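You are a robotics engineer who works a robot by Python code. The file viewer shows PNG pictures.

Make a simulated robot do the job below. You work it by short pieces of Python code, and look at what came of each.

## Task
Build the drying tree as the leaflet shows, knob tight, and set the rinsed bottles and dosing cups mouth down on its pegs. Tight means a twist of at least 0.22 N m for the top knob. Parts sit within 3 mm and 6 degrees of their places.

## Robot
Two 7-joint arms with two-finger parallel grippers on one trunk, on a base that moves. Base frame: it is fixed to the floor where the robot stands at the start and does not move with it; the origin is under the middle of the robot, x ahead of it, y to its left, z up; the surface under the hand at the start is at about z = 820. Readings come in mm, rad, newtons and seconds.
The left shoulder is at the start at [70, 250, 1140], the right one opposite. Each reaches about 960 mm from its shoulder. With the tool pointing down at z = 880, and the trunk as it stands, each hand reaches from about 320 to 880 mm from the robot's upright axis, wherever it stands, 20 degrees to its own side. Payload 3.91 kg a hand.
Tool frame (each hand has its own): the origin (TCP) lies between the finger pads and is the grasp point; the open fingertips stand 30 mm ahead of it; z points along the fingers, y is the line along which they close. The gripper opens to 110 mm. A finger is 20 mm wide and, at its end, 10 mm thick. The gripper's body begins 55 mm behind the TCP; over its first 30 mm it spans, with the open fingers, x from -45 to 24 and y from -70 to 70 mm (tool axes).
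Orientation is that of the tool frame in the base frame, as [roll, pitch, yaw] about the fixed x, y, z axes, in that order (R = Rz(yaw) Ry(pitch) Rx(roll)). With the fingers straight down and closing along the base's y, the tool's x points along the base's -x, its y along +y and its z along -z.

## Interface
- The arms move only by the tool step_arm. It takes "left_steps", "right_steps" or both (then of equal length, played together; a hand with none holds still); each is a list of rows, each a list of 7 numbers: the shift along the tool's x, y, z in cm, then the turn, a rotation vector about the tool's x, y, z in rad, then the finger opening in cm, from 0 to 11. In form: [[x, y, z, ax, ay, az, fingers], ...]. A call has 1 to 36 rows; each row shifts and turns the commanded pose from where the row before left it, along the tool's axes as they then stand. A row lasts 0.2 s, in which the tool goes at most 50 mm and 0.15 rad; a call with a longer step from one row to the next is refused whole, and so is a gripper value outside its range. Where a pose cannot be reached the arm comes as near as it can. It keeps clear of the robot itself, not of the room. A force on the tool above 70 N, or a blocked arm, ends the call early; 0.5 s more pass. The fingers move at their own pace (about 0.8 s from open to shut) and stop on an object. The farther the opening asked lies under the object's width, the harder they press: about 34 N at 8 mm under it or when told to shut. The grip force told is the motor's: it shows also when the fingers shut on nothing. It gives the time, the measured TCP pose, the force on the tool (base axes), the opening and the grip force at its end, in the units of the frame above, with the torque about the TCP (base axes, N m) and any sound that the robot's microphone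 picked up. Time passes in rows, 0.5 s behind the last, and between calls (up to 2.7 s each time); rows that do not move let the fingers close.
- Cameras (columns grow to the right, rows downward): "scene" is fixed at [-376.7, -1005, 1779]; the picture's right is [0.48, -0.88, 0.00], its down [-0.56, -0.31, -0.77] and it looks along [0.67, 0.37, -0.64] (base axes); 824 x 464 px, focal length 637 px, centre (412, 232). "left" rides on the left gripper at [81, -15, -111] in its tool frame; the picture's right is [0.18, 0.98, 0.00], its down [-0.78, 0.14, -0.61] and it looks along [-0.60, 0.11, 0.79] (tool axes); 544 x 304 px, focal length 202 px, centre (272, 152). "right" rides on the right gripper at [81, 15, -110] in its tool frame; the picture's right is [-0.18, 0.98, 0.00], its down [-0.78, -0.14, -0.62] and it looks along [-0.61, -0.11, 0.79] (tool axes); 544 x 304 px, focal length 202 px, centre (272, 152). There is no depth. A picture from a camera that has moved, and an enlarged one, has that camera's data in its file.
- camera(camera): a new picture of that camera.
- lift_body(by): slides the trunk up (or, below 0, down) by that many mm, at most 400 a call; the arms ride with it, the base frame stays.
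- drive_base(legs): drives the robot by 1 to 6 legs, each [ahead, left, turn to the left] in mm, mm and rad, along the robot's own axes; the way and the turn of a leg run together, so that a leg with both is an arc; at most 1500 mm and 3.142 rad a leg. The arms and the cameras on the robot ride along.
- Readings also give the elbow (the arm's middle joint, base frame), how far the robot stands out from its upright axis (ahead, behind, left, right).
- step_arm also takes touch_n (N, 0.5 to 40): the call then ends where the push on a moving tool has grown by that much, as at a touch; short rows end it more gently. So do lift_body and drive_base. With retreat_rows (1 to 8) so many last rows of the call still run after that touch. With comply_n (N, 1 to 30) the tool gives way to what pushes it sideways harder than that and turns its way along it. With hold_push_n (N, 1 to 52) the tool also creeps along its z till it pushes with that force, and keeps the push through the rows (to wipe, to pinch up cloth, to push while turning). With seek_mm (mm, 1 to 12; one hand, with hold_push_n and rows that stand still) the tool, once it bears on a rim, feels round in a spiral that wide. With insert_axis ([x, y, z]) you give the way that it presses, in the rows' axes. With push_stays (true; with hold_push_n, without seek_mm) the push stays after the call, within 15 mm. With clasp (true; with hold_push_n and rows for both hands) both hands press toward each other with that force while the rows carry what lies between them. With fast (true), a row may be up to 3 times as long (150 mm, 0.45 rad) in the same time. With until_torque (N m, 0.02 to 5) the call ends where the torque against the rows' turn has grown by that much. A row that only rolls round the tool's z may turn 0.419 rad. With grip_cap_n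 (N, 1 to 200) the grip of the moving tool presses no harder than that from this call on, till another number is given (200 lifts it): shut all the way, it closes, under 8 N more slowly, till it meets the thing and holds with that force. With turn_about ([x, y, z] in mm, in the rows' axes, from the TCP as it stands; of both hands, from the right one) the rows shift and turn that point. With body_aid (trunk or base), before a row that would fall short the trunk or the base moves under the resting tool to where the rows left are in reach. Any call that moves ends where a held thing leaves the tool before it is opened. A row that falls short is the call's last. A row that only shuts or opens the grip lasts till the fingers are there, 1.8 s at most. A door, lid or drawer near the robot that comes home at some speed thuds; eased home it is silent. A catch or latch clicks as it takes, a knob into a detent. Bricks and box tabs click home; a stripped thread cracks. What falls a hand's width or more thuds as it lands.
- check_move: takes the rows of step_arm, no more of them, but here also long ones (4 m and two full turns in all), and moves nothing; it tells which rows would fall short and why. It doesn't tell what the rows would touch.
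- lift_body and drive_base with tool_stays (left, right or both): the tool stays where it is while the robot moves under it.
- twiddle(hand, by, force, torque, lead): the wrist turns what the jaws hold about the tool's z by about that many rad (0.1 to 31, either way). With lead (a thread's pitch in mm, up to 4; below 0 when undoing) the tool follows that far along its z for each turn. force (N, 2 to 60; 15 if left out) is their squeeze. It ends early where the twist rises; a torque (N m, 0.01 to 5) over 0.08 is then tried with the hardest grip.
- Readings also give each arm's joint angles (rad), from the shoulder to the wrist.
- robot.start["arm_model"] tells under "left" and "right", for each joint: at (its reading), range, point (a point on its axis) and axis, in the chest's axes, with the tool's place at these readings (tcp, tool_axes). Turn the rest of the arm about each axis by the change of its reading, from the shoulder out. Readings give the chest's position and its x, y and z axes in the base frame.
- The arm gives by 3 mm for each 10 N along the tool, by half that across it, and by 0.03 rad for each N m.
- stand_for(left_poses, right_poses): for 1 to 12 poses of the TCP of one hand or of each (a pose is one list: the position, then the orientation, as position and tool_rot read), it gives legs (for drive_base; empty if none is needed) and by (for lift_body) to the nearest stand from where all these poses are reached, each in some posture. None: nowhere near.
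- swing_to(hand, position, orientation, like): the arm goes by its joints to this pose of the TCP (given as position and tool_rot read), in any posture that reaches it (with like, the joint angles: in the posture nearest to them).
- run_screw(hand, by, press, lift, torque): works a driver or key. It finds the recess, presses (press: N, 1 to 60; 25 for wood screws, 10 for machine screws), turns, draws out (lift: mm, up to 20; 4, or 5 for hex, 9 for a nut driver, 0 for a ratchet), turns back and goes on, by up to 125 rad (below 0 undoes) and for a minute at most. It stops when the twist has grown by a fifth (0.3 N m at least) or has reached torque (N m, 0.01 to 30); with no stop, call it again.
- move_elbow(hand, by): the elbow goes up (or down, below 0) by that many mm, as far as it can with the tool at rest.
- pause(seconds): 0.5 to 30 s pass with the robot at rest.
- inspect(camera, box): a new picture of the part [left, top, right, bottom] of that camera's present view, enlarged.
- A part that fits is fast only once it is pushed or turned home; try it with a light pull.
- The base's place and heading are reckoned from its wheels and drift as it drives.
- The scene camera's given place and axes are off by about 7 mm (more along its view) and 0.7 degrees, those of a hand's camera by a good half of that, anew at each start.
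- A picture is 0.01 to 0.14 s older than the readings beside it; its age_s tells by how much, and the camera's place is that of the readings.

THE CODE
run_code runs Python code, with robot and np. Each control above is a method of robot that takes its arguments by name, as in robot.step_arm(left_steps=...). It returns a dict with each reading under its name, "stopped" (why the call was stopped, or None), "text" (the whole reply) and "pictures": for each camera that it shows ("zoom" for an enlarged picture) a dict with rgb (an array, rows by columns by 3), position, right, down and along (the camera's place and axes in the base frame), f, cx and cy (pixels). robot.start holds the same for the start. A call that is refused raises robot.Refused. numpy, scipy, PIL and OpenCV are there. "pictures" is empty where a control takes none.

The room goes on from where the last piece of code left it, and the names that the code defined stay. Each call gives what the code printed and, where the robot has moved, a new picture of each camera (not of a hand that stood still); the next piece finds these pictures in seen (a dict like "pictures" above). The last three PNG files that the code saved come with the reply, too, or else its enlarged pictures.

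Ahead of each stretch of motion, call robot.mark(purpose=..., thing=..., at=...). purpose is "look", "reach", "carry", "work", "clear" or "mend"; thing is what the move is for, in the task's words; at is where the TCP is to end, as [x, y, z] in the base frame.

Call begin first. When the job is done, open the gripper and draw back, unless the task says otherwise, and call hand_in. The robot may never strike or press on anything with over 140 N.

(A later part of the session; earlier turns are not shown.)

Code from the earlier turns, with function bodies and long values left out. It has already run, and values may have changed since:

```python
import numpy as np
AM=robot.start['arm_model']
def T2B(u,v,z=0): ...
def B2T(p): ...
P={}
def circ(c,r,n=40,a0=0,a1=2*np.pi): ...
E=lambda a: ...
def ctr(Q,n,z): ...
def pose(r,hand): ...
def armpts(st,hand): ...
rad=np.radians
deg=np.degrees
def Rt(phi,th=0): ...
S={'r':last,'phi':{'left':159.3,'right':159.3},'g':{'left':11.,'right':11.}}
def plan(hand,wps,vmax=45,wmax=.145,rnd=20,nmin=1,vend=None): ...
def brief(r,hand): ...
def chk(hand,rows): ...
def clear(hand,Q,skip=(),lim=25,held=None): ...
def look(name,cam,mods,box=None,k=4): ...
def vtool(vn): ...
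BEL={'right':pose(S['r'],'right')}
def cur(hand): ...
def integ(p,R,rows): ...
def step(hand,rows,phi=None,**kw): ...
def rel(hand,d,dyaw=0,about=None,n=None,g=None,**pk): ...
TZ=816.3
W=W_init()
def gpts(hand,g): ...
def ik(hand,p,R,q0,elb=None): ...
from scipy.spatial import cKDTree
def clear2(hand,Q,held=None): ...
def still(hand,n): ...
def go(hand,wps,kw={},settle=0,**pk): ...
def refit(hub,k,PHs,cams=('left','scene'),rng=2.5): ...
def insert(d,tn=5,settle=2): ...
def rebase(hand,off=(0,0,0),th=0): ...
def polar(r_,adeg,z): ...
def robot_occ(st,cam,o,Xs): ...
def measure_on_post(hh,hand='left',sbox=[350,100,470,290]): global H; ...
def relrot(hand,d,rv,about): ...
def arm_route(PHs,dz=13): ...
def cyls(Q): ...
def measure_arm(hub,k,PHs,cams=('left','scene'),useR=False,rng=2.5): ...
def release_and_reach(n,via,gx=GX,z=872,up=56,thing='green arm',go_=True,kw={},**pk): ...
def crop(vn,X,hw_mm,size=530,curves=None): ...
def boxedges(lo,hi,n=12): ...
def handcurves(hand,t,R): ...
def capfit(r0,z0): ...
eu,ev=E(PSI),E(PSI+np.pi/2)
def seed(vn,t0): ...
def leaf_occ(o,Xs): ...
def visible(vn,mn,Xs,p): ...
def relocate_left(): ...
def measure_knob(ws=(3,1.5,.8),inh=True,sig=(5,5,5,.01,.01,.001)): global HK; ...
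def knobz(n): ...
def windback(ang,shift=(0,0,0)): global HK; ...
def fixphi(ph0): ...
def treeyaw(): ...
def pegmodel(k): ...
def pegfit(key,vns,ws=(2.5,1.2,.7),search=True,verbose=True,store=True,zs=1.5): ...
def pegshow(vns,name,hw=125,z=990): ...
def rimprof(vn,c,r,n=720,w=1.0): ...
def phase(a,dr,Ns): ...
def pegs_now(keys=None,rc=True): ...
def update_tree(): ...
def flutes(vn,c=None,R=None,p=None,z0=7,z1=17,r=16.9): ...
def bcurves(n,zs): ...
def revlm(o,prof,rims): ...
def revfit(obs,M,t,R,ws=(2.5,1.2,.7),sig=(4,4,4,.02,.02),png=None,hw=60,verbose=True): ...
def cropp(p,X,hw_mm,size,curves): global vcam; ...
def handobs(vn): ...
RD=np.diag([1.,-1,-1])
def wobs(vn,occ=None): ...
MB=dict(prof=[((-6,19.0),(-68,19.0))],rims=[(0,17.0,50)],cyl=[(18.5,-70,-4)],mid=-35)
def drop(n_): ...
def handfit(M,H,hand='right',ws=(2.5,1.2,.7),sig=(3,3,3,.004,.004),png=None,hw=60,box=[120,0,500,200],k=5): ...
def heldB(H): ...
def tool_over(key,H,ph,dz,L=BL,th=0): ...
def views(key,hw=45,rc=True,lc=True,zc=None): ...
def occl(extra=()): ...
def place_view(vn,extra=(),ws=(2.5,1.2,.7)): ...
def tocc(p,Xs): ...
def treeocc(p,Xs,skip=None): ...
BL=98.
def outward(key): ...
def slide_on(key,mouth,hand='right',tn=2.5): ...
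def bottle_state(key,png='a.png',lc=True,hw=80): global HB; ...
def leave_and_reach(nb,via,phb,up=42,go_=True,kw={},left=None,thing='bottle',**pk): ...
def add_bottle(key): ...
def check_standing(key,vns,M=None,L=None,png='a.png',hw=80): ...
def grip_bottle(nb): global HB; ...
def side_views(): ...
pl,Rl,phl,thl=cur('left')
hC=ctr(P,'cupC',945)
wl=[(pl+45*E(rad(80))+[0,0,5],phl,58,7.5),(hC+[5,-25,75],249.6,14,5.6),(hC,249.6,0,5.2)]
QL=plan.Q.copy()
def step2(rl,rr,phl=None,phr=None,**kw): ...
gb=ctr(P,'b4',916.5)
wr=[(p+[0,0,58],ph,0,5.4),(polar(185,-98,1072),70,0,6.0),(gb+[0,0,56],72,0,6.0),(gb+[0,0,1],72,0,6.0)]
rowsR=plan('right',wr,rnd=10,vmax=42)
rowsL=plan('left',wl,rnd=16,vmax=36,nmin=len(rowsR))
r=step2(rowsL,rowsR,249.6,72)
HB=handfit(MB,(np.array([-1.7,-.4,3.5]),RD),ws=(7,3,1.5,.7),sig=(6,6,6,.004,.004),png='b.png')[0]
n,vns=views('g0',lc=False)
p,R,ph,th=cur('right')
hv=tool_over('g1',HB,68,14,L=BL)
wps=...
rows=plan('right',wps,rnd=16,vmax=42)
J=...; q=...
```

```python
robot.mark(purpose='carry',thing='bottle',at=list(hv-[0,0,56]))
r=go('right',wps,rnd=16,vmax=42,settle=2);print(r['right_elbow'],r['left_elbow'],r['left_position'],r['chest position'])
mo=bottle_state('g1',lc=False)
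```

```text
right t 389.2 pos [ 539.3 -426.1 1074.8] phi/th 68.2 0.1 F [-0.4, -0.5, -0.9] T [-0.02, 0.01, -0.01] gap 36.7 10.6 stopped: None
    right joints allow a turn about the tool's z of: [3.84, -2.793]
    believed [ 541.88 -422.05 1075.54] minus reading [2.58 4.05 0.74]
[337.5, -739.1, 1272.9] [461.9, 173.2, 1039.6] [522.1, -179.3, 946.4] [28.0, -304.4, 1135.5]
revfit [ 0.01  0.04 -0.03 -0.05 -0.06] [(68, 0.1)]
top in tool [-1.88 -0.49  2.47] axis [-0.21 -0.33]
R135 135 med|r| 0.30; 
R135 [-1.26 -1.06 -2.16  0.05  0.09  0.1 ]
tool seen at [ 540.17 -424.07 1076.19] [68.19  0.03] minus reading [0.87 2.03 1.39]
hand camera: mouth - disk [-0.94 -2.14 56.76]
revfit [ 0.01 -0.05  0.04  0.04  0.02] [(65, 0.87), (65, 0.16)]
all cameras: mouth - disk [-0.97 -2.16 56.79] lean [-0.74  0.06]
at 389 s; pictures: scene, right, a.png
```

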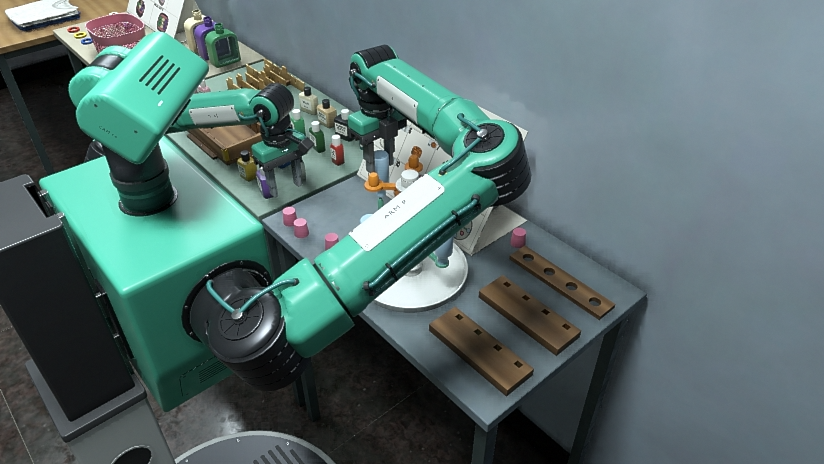

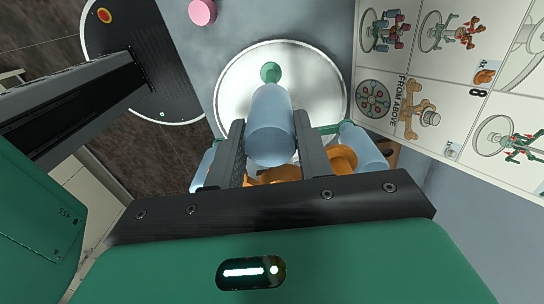

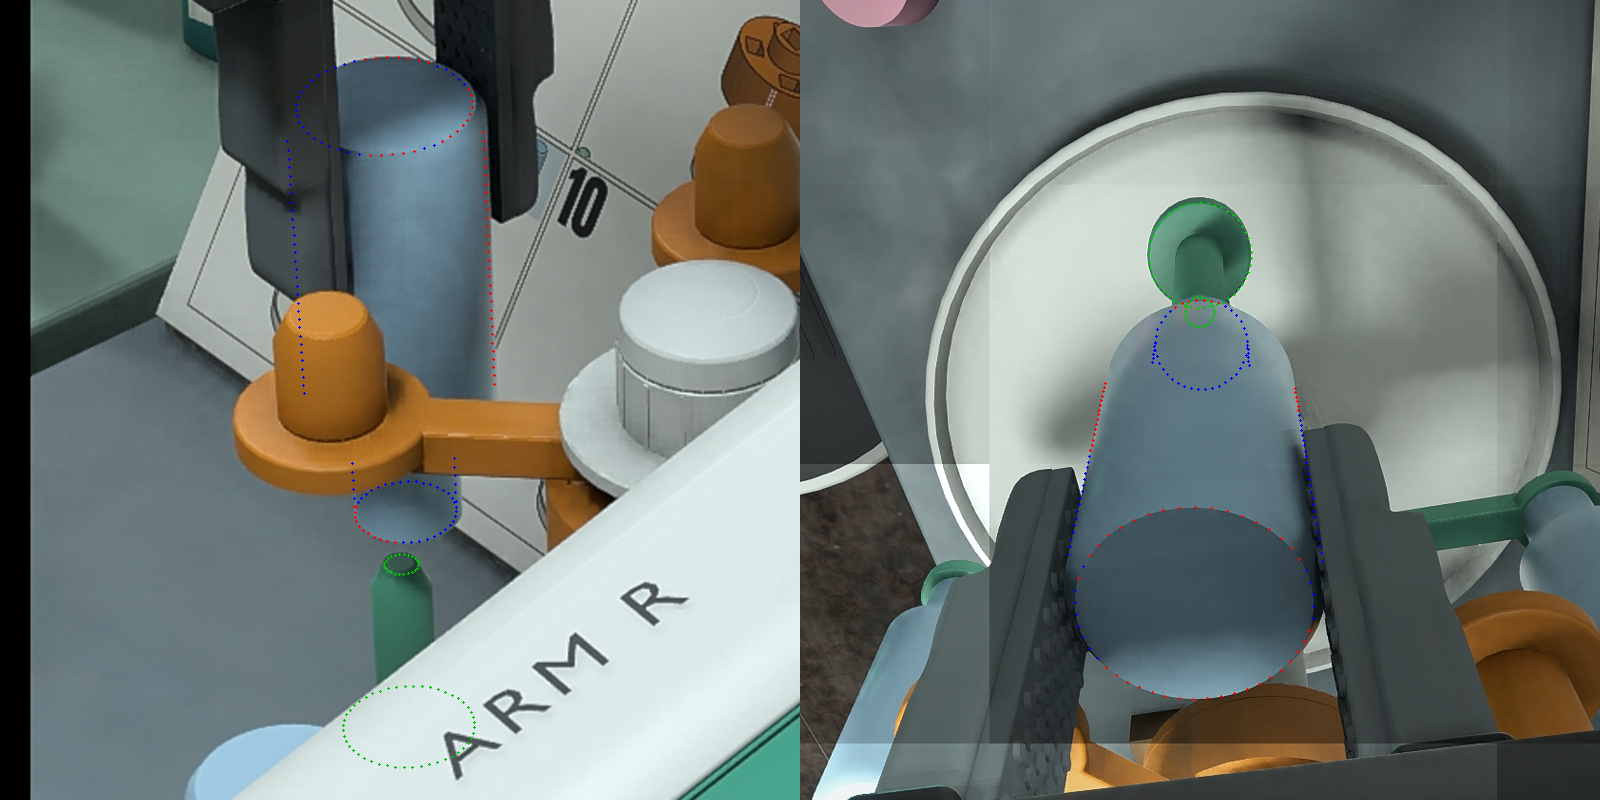

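```python
r=slide_on('g1',mo,tn=2.2);mo=bottle_state('g1',lc=False)
```

```text
offset [-1.08 -2.44] over tip 14.665128177069874
right t 393.2 pos [ 542.4 -422.9 1018.1] phi/th 68.2 0.1 F [0.0, 0.8, 1.1] T [-0.03, 0.05, -0.02] gap 36.7 10.5 stopped: stopped in row 17 (right hand): the force on the tool changed by as much as was asked; the commanded pose now lies on the row's line, as far along as the tool got
    right joints allow a turn about the tool's z of: [3.665, -2.793]
    stopped in row 17 (right hand): the force on the tool changed by as much as was asked; the commanded pose now lies on the row's line, as far along as the tool got
    believed [ 543.27 -420.87 1019.49] minus reading [0.87 2.03 1.39]
revfit [-0.05 -0.01 -0.07 -0.02  0.04] [(68, 0.17)]
top in tool [-1.93 -0.48  2.54] axis [-0.17 -0.35]
R137 103 med|r| 0.46; 
R137 [-0.05 -0.78 -1.56 -0.06 -0.15 -0.12]
tool seen at [ 544.03 -421.91 1018.69] [68.2  -0.05] minus reading [1.63 0.99 0.59]
hand camera: mouth - disk [ 2.3  -0.01 -0.81]
revfit [ 0.02  0.02  0.02 -0.02  0.02] [(36, 0.74), (61, 0.15)]
all cameras: mouth - disk [ 2.31 -0.02 -0.79] lean [-0.44  0.06]
at 393 s; pictures: scene, right, a.png
```

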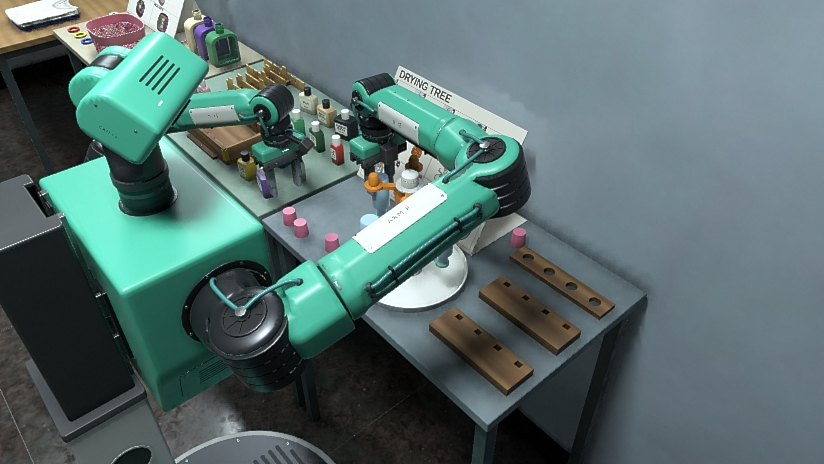

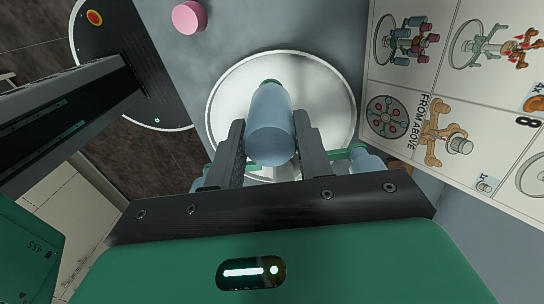

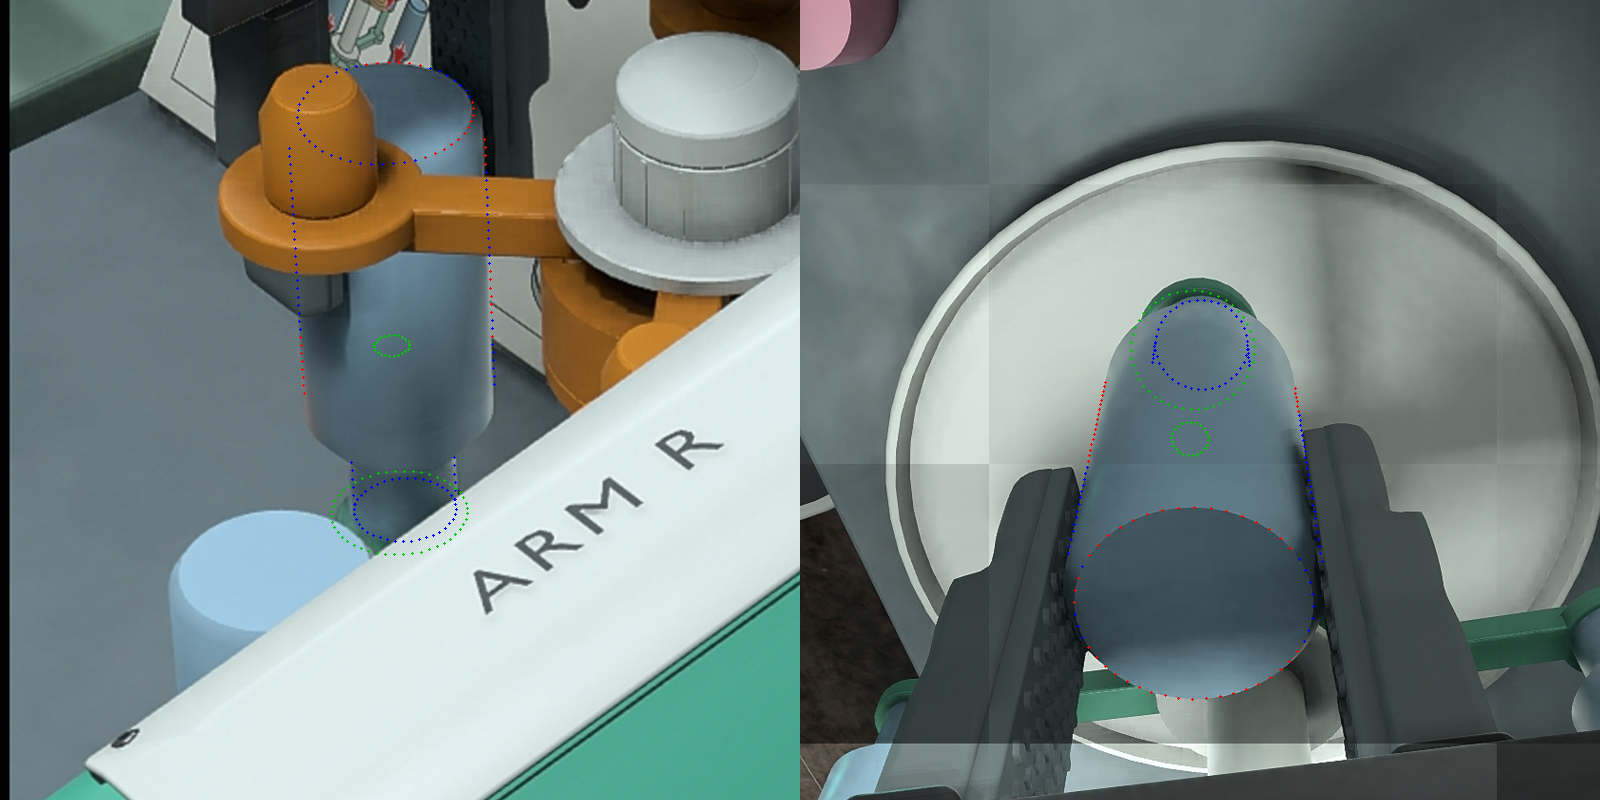

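```python
r=step('right',rel('right',[-1.6,-.1,.6],0,n=1)+still('right',2))
mo=bottle_state('g1',lc=False,png='a.png')
add_bottle('g1');revfit.extra=None
print(B2T(ctr(P,'cupD',851)),Rt(0,30).round(2))
res_=[]
import io,contextlib
def clr(hand,Q,skip=(),held=None,lim=60):
    b=io.StringIO()
    with contextlib.redirect_stdout(b): clear(hand,Q,skip=skip,lim=lim,held=held)
    return eval(b.getvalue()[10:])
W['brack']=[(T2B(870,v,0),31,TZ,828.5) for v in np.arange(-450,-645,-12)]+[(T2B(u,-425,0),6,TZ,828.5) for u in(846,858,870,882,894)]
for ph in(20,35,50,60,70,80,90,105,120,160):
    for th in(15,25,35,45):
        R=Rt(ph,th);pos=ctr(P,'cupD',838)-R[:,2]*19
        c=clr('right',[[*pos,ph,th,4.8]],skip=('cupD',));c={k:v[0] for k,v in c.items() if k!=('fing','table')};m=min(c,key=c.get);res_.append((c[m],ph,th,m))
res_.sort(reverse=True);print(res_[:14])
```

```text
right t 393.8 pos [ 539.4 -423.1 1017.5] phi/th 68.2 0.1 F [-0.3, 0.4, 0.3] T [-0.03, 0.02, 0.02] gap 36.7 11.0 stopped: None
    right joints allow a turn about the tool's z of: [3.665, -2.793]
    believed [ 542.43 -422.01 1019.29] minus reading [3.03 1.09 1.79]
revfit [-0.01  0.   -0.01  0.    0.01] [(68, 0.16)]
top in tool [-1.94 -0.48  2.55] axis [-0.16 -0.35]
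R139 104 med|r| 0.37; 
R139 [-0.07 -0.56 -0.65 -0.03 -0.12 -0.08]
tool seen at [ 542.13 -422.69 1019.35] [68.16  0.05] minus reading [2.73 0.41 1.85]
hand camera: mouth - disk [ 0.62 -0.71 -0.16]
revfit [-0.01  0.02 -0.03 -0.02  0.02] [(30, 0.8), (76, 0.15)]
all cameras: mouth - disk [ 0.61 -0.76 -0.19] lean [-0.57  0.02]
[ 901.14 -398.08  851.  ] [[ 0.87  0.    0.5 ]
 [ 0.   -1.    0.  ]
 [ 0.5   0.   -0.87]]
[(16.3, 60, 35, ('fing', 'brack')), (14.7, 60, 45, ('fing', 'brack')), (13.0, 50, 35, ('fing', 'leaflet')), (12.7, 50, 45, ('fing', 'leaflet')), (12.6, 70, 35, ('fing', 'brack')), (11.5, 70, 45, ('fing', 'brack')), (6.8, 35, 35, ('fing', 'leaflet')), (6.6, 35, 45, ('fing', 'leaflet')), (6.3, 35, 25, ('cam', 'leaflet')), (2.8, 20, 35, ('fing', 'leaflet')), (2.6, 20, 45, ('fing', 'leaflet')), (1.6, 20, 25, ('body', 'leaflet')), (0.4, 50, 25, ('cam', 'leaflet')), (-2.1, 60, 25, ('cam', 'leaflet'))]
at 394 s; pictures: scene, a.png
```

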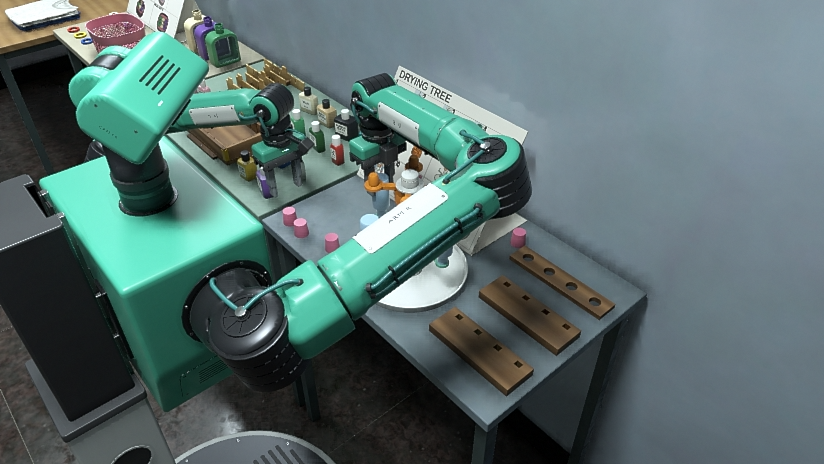

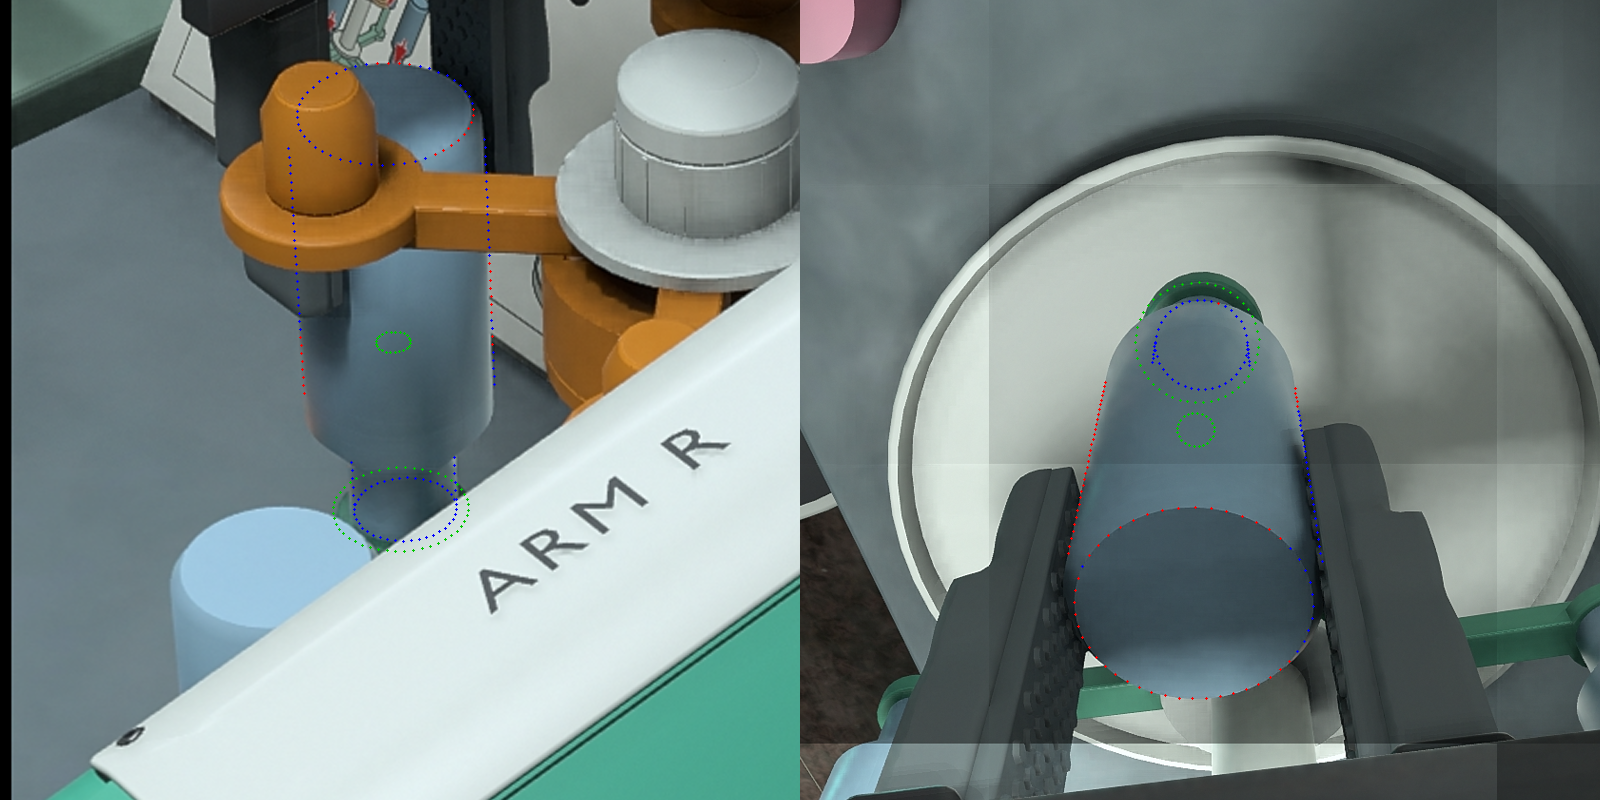

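```python
CL=34.8
MC=dict(prof=[((-2,14.7),(-CL+1.5,17.35))],rims=[(0,14.52,50),(-CL,17.5,50)],cyl=[(14.2,-CL,-.5),(15.6,-CL,-17),(16.9,-CL+.1,-31)],mid=-17)
# size of the cup from the stored views
vs=['R109','R110'];look('SC','scene',[],[275,200,345,262],6)
for rm in(17,17.5,18):
    M=dict(MC);M['prof']=[((-2,14.52+(rm-14.52)*2/CL),(-CL+1.5,rm-(rm-14.52)*1.5/CL))];M['rims']=[(0,14.52,50),(-CL,rm,50)]
    print(rm,end=' ');revfit([wobs(v) for v in('R109','SC' if False else 'R128')],M,ctr(P,'cupD',851.1),np.eye(3),ws=(1.5,.8),sig=(2,2,2,.002,.002),png='b.png' if rm==17.5 else None,hw=35)
BEL['left']=pose(S['r'],'left');t,R=BEL['left']
HC,vl=handfit(MC,(R.T@(ctr(P,'cupC',851.1)-t),R.T),'left',ws=(5,2.5,1.2,.7),sig=(5,5,2,.003,.003),png='a.png',hw=45,box=[180,0,400,160])
print('expected',R.T@(ctr(P,'cupC',851.1)-t))
```

```text
17 revfit [-0.1   0.01  0.18 -0.01  0.16] [(102, 0.56), (78, 0.48)]
17.5 revfit [ 0.07 -0.07 -0.12 -0.03 -0.13] [(109, 0.26), (80, 0.58)]
18 revfit [ 0.14 -0.14 -0.44 -0.   -0.09] [(109, 0.51), (67, 0.48)]
revfit [-1.26  2.48 -0.62  0.13 -0.04] [(109, 0.19)]
top in tool [-3.66  1.2  95.92] axis [ 0.2  -0.05]
expected [-1.77 -0.85 95.3 ]
at 394 s; pictures: b.png, a.png
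```

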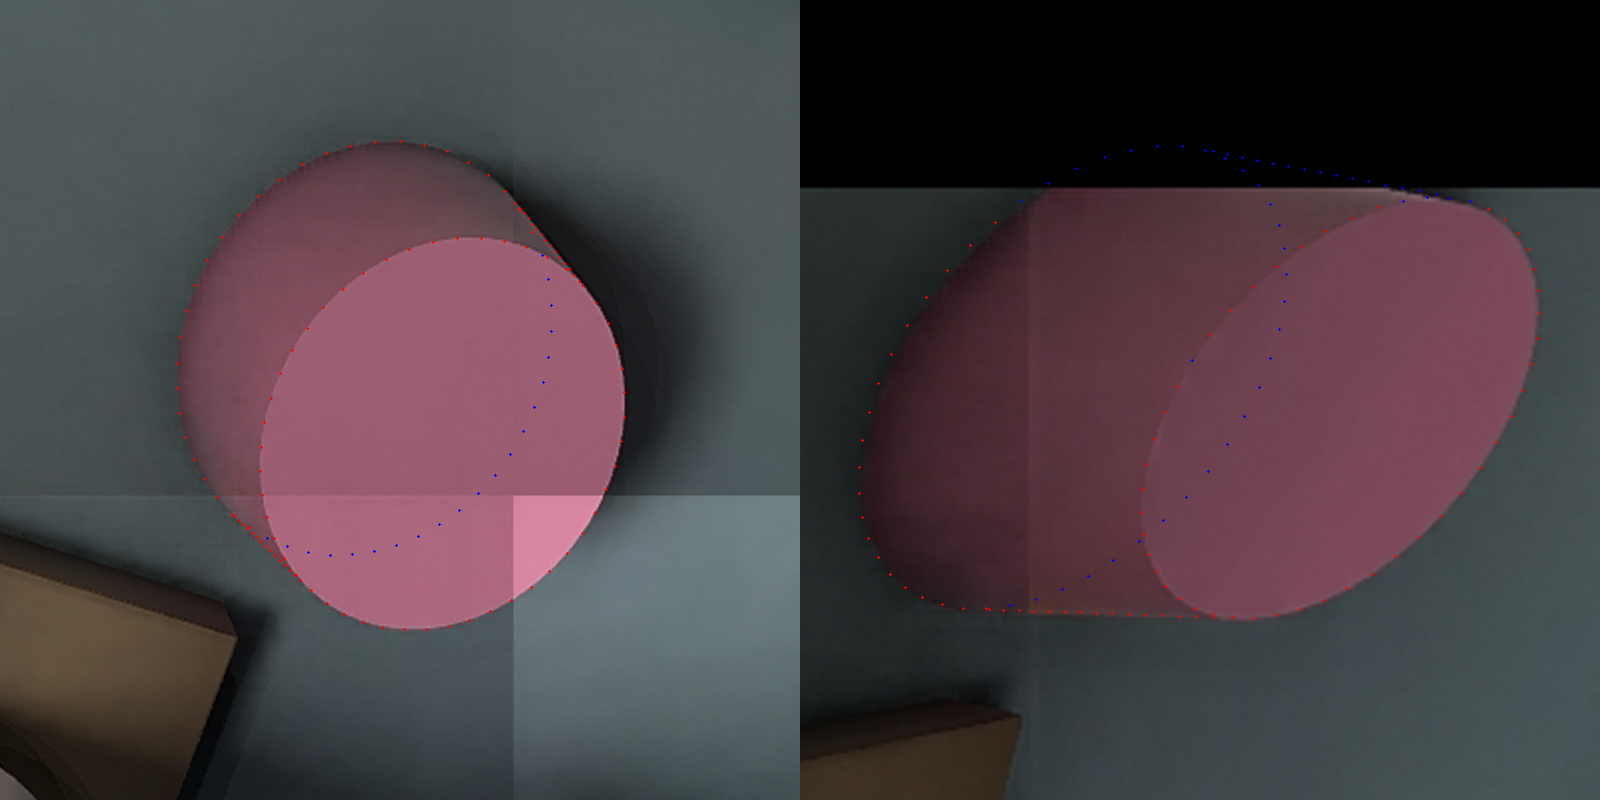

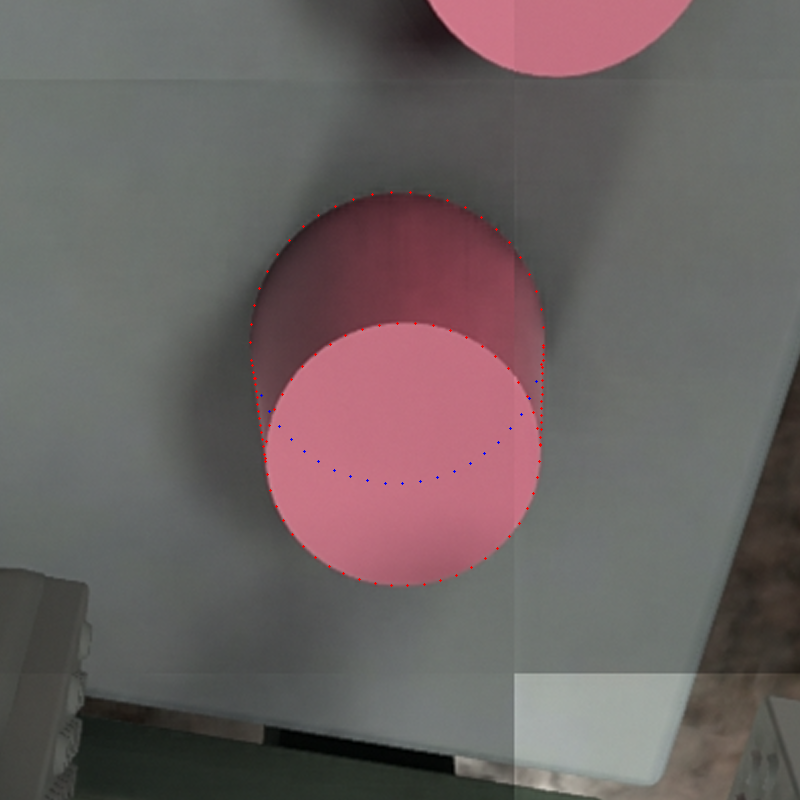

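```python
RL=BEL['left'][1];BEL['left']=(ctr(P,'cupC',851.1)-RL@HC[0],RL)
gC=ctr(P,'cupC',860.5)
wl=[(gC+[0,0,40],249.6,0,5.2),(gC,249.6,0,5.2)]
PHD,THD=60,38;RDd=Rt(PHD,THD);gD=ctr(P,'cupD',833.5)-RDd[:,2]*31+RDd[:,0]*1.7;preD=gD-RDd[:,2]*38+[0,0,4]
p,R,ph,th=cur('right')
wr=[(p+[0,0,112],ph,0,5.4),(polar(75,-50,1135),66,8,5.4),(T2B(815,-475,1040),62,28,5.2),(preD-RDd[:,2]*45+[0,0,12],PHD,THD,5.2),(preD,PHD,THD,5.2)]
S['g']['right']=5.4;rowsR=plan('right',wr,rnd=12,vmax=42);QR=plan.Q.copy();S['g']['right']=3.35;clear('right',QR,lim=35)
rowsL=plan('left',wl,rnd=10,vmax=14);QL=plan.Q.copy();clear('left',QL,lim=30);print(len(rowsR),len(rowsL))
print(robot.check_move(right_steps=rowsR+[[0,0,3.8,0,0,0,5.2]])['text'],chk('left',rowsL))
clear('right',[[*preD,PHD,THD,5.2],[*gD,PHD,THD,5.2],[*gD,PHD,THD,5.2]],lim=35)
q=np.array(S['r']['right_joint angles'])
for k in list(QR)+[np.r_[gD,PHD,THD,0]]:
    q,e=ik('right',k[:3],Rt(*k[3:5]),q);st=dict(S['r']);st['right_joint angles']=list(q);J=armpts(st,'right')
print(np.round(q,2),np.round(B2T(J[3])),np.round(B2T(J[5])))
```

```text
clearance {('fing', 'Po0'): (22.2, 0.0), ('fing', 'Po1'): (20.6, 0.0), ('fing', 'Pg1'): (34.7, 0.0), ('fing', 'Bg1'): (7.6, 1.0), ('body', 'Po0'): (17.5, 0.0), ('body', 'Po1'): (15.6, 0.0), ('fing', 'knobT'): (24.8, 5.4), ('fing', 'Po3'): (9.4, 8.5), ('body', 'wall'): (25.0, 17.0), ('fing', 'wall'): (33.7, 17.0), ('fing', 'cupD'): (26.6, 17.0), ('fing', 'brack'): (34.6, 17.0)}
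clearance {('fing', 'cupC'): (8.7, 7.8), ('fing', 'table'): (15.0, 7.8)}
17 8
every row is in reach every row is in reach
clearance {('fing', 'cupD'): (9.0, 1.7), ('fing', 'brack'): (15.0, 1.0), ('fing', 'wall'): (29.8, 1.0), ('body', 'wall'): (21.1, 1.7), ('fing', 'table'): (12.9, 1.7), ('fing', 'leaflet'): (23.6, 1.7)}
[ 1.35  0.49 -1.5   1.01 -1.14  1.06 -1.07] [ 551. -696. 1060.] [ 879. -531. 1009.]
at 394 s; pictures: scene
```

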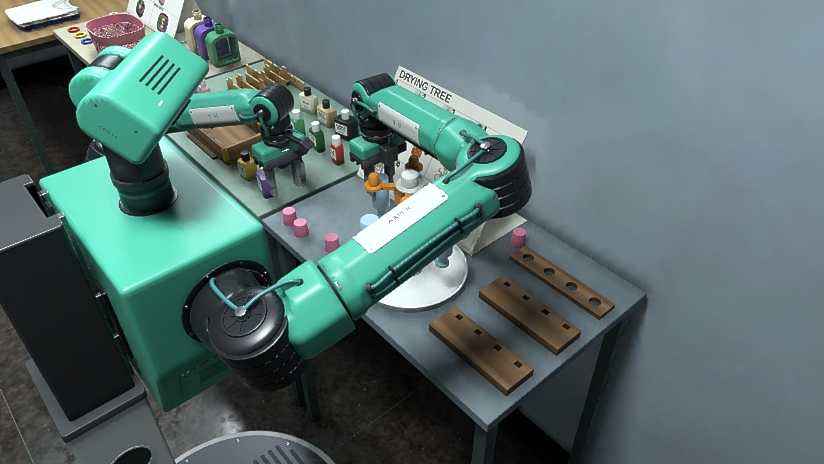

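```python
wr=[(p+[0,0,114],ph,0,5.4),(polar(105,-52,1140),66,8,5.4),(T2B(818,-478,1040),62,28,5.2),(preD-RDd[:,2]*45+[0,0,12],PHD,THD,5.2),(preD,PHD,THD,5.2)]
S['g']['right']=5.4;rowsR=plan('right',wr,rnd=12,vmax=42);clear('right',plan.Q,lim=25)
rowsL=[[0,0,0,0,0,0,5.2]]*(len(rowsR)-len(rowsL))+rowsL
robot.mark(purpose='clear',thing='bottle',at=list(p+[0,0,114]));step('right',[[0,0,0,0,0,0,5.4]])
robot.mark(purpose='reach',thing='dosing cup',at=list(gD));r=step2(rowsL,rowsR,249.6,PHD);print(r['left_elbow'],r['right_elbow'])
t,R=BEL['left'];HC,vl=handfit(MC,(R.T@(ctr(P,'cupC',851.1)-t),R.T),'left',ws=(5,2.5,1.2,.7),sig=(5,5,3,.003,.003),png='b.png',hw=45,box=[180,40,400,200])
t,R=pose(S['r'],'right');t=t+R[:,0]*1.7;HD,vr=handfit(MC,(R.T@(ctr(P,'cupD',851.1)-t),R.T),'right',ws=(5,2.5,1.2,.7),sig=(5,5,5,.003,.003),png='c.png',hw=45,box=[180,0,400,200])
print('wanted',RDd.T@(ctr(P,'cupD',851.1)-gD))
n,vns=views('g0',lc=False);check_standing('g1',vns)
```

```text
clearance {('fing', 'Po0'): (22.2, 0.0), ('fing', 'Po1'): (20.6, 0.0), ('fing', 'Bg1'): (7.6, 1.0), ('body', 'Po0'): (17.5, 0.0), ('body', 'Po1'): (15.6, 0.0), ('body', 'wall'): (25.0, 17.0)}
right t 394.5 pos [ 539.5 -423.3 1017.7] phi/th 67.7 -0.1 F [-0.5, -0.2, 0.9] T [0.01, 0.01, -0.04] gap 54.1 0.0 stopped: None
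    right joints allow a turn about the tool's z of: [3.665, -2.793]
    believed [ 542.13 -422.69 1019.35] minus reading [2.63 0.61 1.65]
left t 399.2 pos [ 522.5 -177.2  859. ] phi/th -110.4 0.0 F [0.0, 0.5, 0.6] T [-0.01, 0.0, 0.06] gap 52.6 0.0 stopped: None
    left joints allow a turn about the tool's z of: [2.443, -3.665]
    right joints allow a turn about the tool's z of: [4.538, -1.92]
right t 399.2 pos [ 682.7 -722.5  892.4] phi/th 59.8 37.8 F [-0.1, 0.0, 0.2] T [-0.01, -0.01, -0.04] gap 52.3 0.1 stopped: None
    left joints allow a turn about the tool's z of: [2.443, -3.665]
    right joints allow a turn about the tool's z of: [4.538, -1.92]
[437.6, 182.0, 1018.5] [252.7, -870.3, 1077.6]
revfit [ 0.37  1.04 -0.68  0.2   0.04] [(107, 0.42)]
top in tool [-1.1   0.02 10.08] axis [ 0.18 -0.11]
revfit [ 0.77  2.81 -0.26  0.11  0.02] [(108, 0.17)]
top in tool [ 8.39  1.54 60.39] axis [35.02  0.  ]
wanted [ 9.14  0.   17.13]
revfit [ 0.33  0.04  0.04 -1.01  0.59] [(79, 0.26)]
g1 mouth - disk [-0.06 -0.14  0.07] lean [0.59 1.01]
at 399 s; pictures: scene, right, left, b.png, c.png, a.png
```

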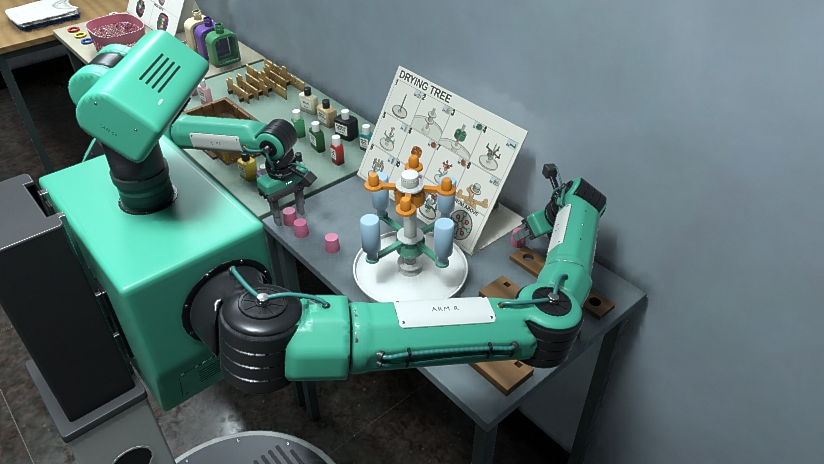

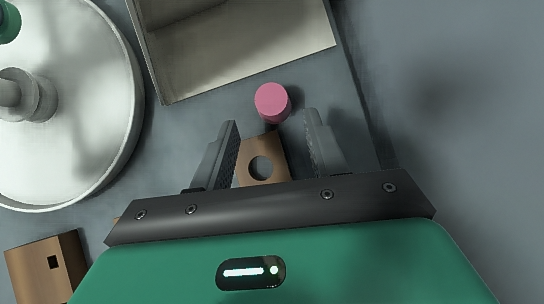

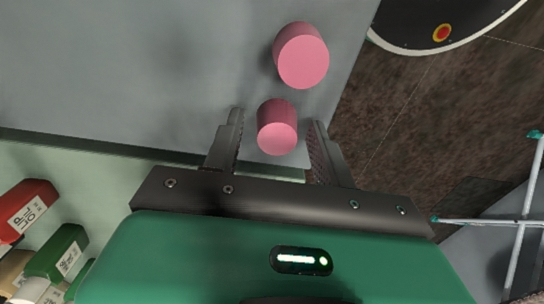

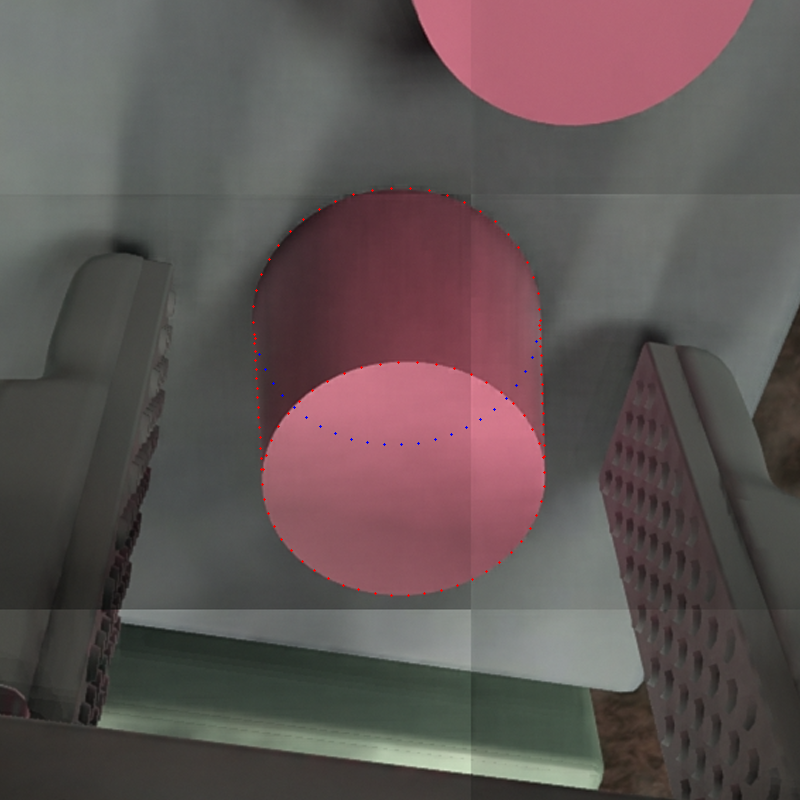

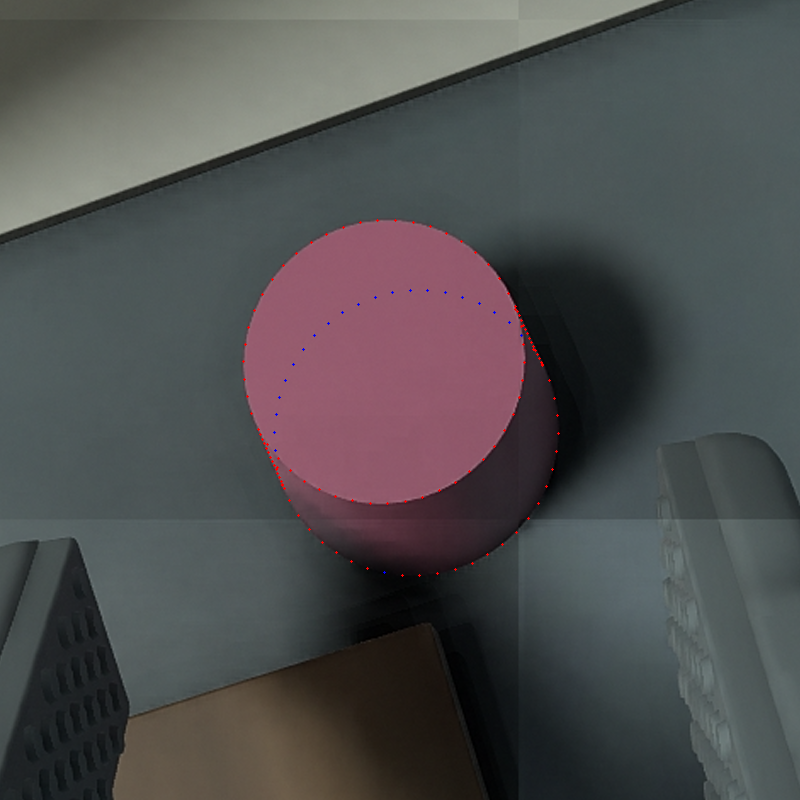

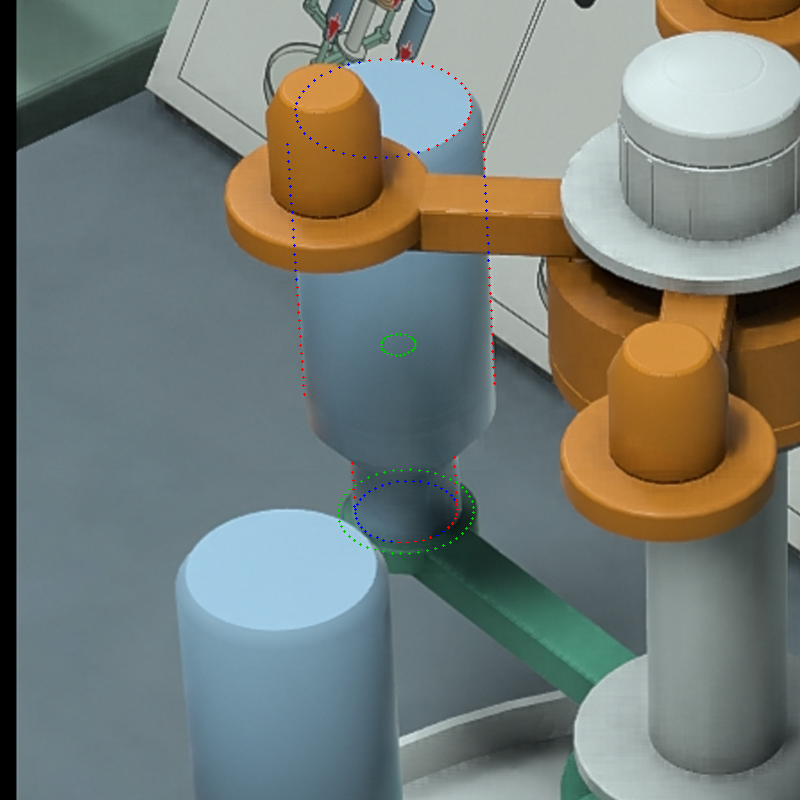

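```python
R=pose(S['r'],'right')[1];BEL['right']=(ctr(P,'cupD',851.1)-R@HD[0],R)
R=pose(S['r'],'left')[1];BEL['left']=(ctr(P,'cupC',851.1)-R@HC[0],R)
dv=(HD[0]-[9.14,-.4,17.6])/10
rowsR=[[float(dv[0]*a),float(dv[1]*a),float(dv[2]*b),0,0,0,g] for a,b,g in[(.4,.2,5.2),(.4,.3,5.2),(.2,.27,5.0),(0,.16,4.6),(0,.07,4.4),(0,0,4.0),(0,0,2.7)]]
rowsL=[[0,0,0,0,0,0,5.2]]*4+[[-.05,0,0,0,0,0,4.4],[0,0,0,0,0,0,4.0],[0,0,0,0,0,0,2.8]]
r=step2(rowsL,rowsR)
cC,cD=ctr(P,'cupC',851.1),ctr(P,'cupD',851.1);drop('cupC');drop('cupD')
HC,vl=handfit(MC,(HC[0]+[.5,0,0],HC[1]),'left',ws=(2.5,1.2,.7),sig=(3,3,2,.02,.02),png='b.png',hw=40,box=[180,40,400,200])
HD,vr=handfit(MC,(np.array([9.14,-.4,17.6]),HD[1]),'right',ws=(3,1.5,.7),sig=(3,3,3,.02,.02),png='a.png',hw=40,box=[180,40,400,200]);print(deg(np.arctan2(HD[1][0,2],-HD[1][2,2])))
```

```text
left t 401.4 pos [ 522.9 -174.8  859.5] phi/th -110.4 0.1 F [0.0, -0.5, -0.8] T [0.01, 0.01, 0.0] gap 32.2 16.1 stopped: None
    left joints allow a turn about the tool's z of: [2.443, -3.665]
    right joints allow a turn about the tool's z of: [4.538, -1.92]
right t 401.4 pos [ 697.  -702.4  857.7] phi/th 59.5 37.8 F [-0.4, -0.2, -1.4] T [-0.01, 0.0, 0.0] gap 31.7 19.8 stopped: None
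    left joints allow a turn about the tool's z of: [2.443, -3.665]
    right joints allow a turn about the tool's z of: [4.538, -1.92]
revfit [-0.19 -0.63  0.67  0.4   0.37] [(69, 0.12)]
top in tool [ 0.06 -0.03  9.42] axis [ 0.42 -0.59]
revfit [-0.17  0.19  1.07 -0.17 -0.36] [(95, 0.11)]
top in tool [ 9.86 -0.64 16.8 ] axis [34.99 -0.39]
37.6395293675969
at 401 s; pictures: scene, right, left, b.png, a.png
```

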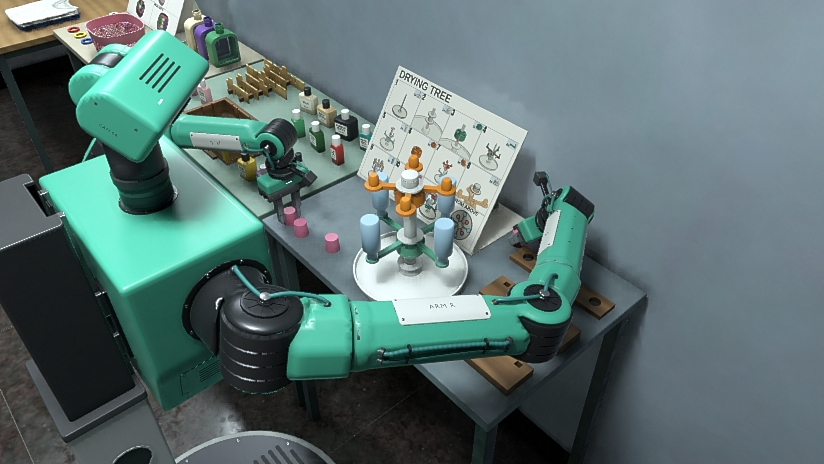

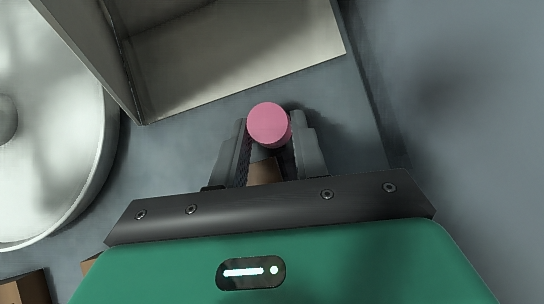

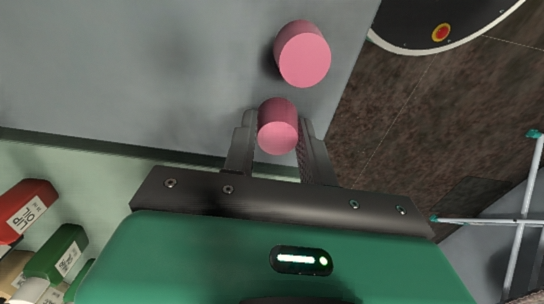

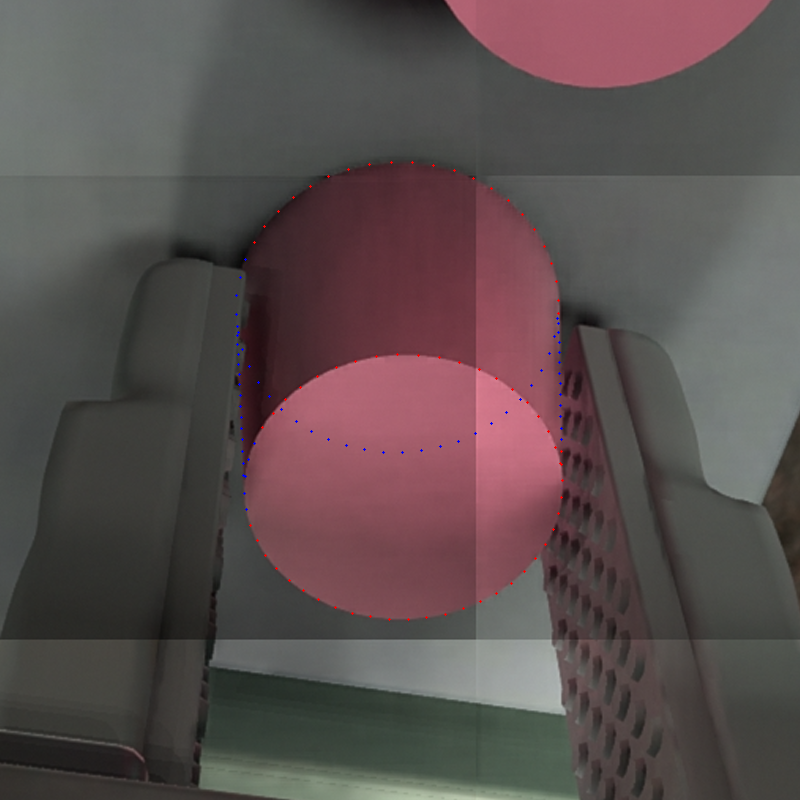

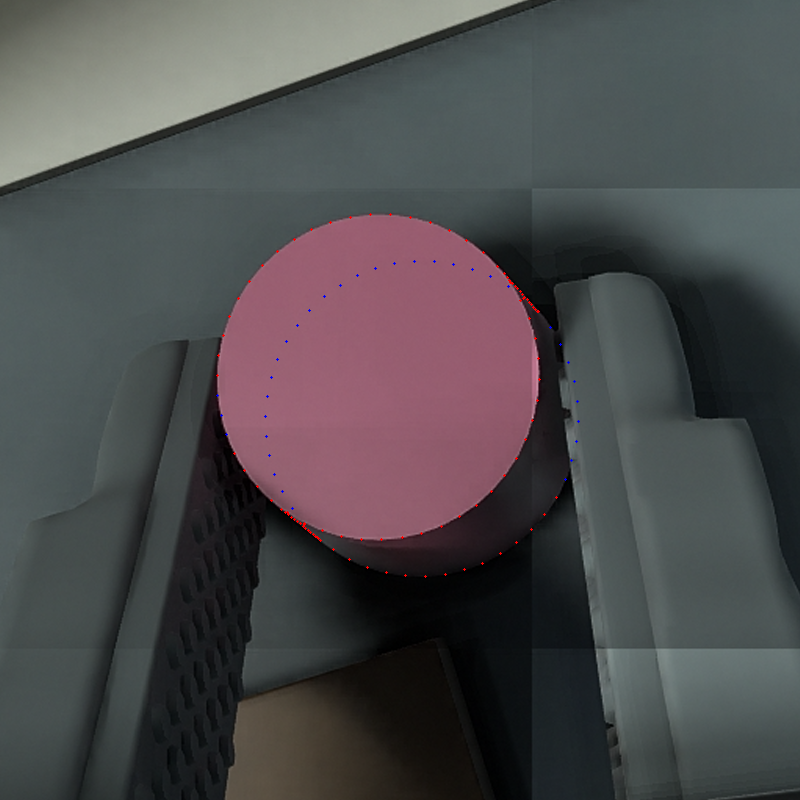

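```python
R=pose(S['r'],'right')[1];BEL['right']=(cD-R@HD[0],R)
R=pose(S['r'],'left')[1];BEL['left']=(cC-R@HC[0],R)
def heldC(H): return np.concatenate([circ((0,0,z),r_,24)[0] for z,r_ in[(0,14.5),(-12,15.5),(-24,16.6),(-CL,17.5),(-CL,9),(-CL,1)]])@H[1].T+H[0]
def between(QL,QR,hl=None,hr=None):
    m=1e9
    for a,b in zip(QL,QR):
        A=np.concatenate(list(gpts('left',max(a[5]*10,33)).values())+([hl] if hl is not None else []))@Rt(a[3],a[4]).T+a[:3]
        B=np.concatenate(list(gpts('right',max(b[5]*10,33)).values())+([hr] if hr is not None else []))@Rt(b[3],b[4]).T+b[:3]
        m=min(m,cKDTree(A).query(B)[0].min())
    print('between the hands',round(m,1))
p,R,ph,th=cur('right');PH3=85;hvR=tool_over('o3',HD,PH3,12,L=CL,th=37.6)
wr=[(p+[0,0,22]-6*ev,ph,th,2.7),(p+[0,0,110]-50*ev-35*eu,ph+3,37.6,2.7),(hvR+[0,0,22]+50*E(rad(-62)),PH3-4,37.6,2.7),(hvR+[0,0,14],PH3,37.6,2.7),(hvR,PH3,37.6,2.7)]
rowsR=plan('right',wr,rnd=12,vmax=36);QR=plan.Q.copy()
p,R,ph,th=cur('left');PH1=215;hvL=tool_over('o1',HC,PH1,12,L=CL)
wl=[(p+[0,0,60],ph,0,2.8),(hvL+[0,0,12]+85*E(rad(92)),222,0,2.8),(hvL+[0,0,14],PH1,0,2.8),(hvL,PH1,0,2.8)]
rowsL=plan('left',wl,rnd=14,vmax=36);n=max(len(rowsL),len(rowsR));rowsL=plan('left',wl,rnd=14,vmax=36,nmin=n);QL=plan.Q.copy();rowsR=plan('right',wr,rnd=12,vmax=36,nmin=n);QR=plan.Q.copy()
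clear.g=32;clear('right',QR,held=heldC(HD),lim=30);clear('left',QL,held=heldC(HC),lim=30);between(QL,QR);print(n,robot.check_move(left_steps=rowsL,right_steps=rowsR)['text'])
print('at the end');clear('right',[[*(hvR-[0,0,34]),PH3,37.6,4.6]],lim=35);clear('left',[[*(hvL-[0,0,34]),PH1,0,4.6]],lim=35)
```

```text
clearance {('fing', 'brack'): (12.9, 0.0), ('fing', 'table'): (12.2, 0.0), ('fing', 'leaflet'): (25.5, 0.0), ('body', 'wall'): (20.9, 0.0), ('held', 'brack'): (1.2, 0.7), ('held', 'table'): (-0.1, 0.0), ('held', 'leaflet'): (20.5, 0.0), ('held', 'Po3'): (12.3, 15.0), ('fing', 'Po3'): (25.6, 15.0)}
clearance {('fing', 'cupB'): (27.9, 0.0), ('fing', 'table'): (14.2, 0.0), ('held', 'cupB'): (19.3, 0.7), ('held', 'table'): (-0.2, 0.0), ('held', 'Po1'): (12.2, 15.0), ('fing', 'Po1'): (27.2, 15.0)}
between the hands 90.1
15 every row is in reach
at the end
clearance {('fing', 'knobT'): (33.3, 0.0), ('fing', 'Po3'): (12.6, 0.0)}
clearance {('fing', 'post'): (32.6, 0.0), ('fing', 'ohub'): (23.2, 0.0), ('fing', 'knobT'): (12.7, 0.0), ('fing', 'Po1'): (12.7, 0.0)}
at 401 s; pictures: scene
```

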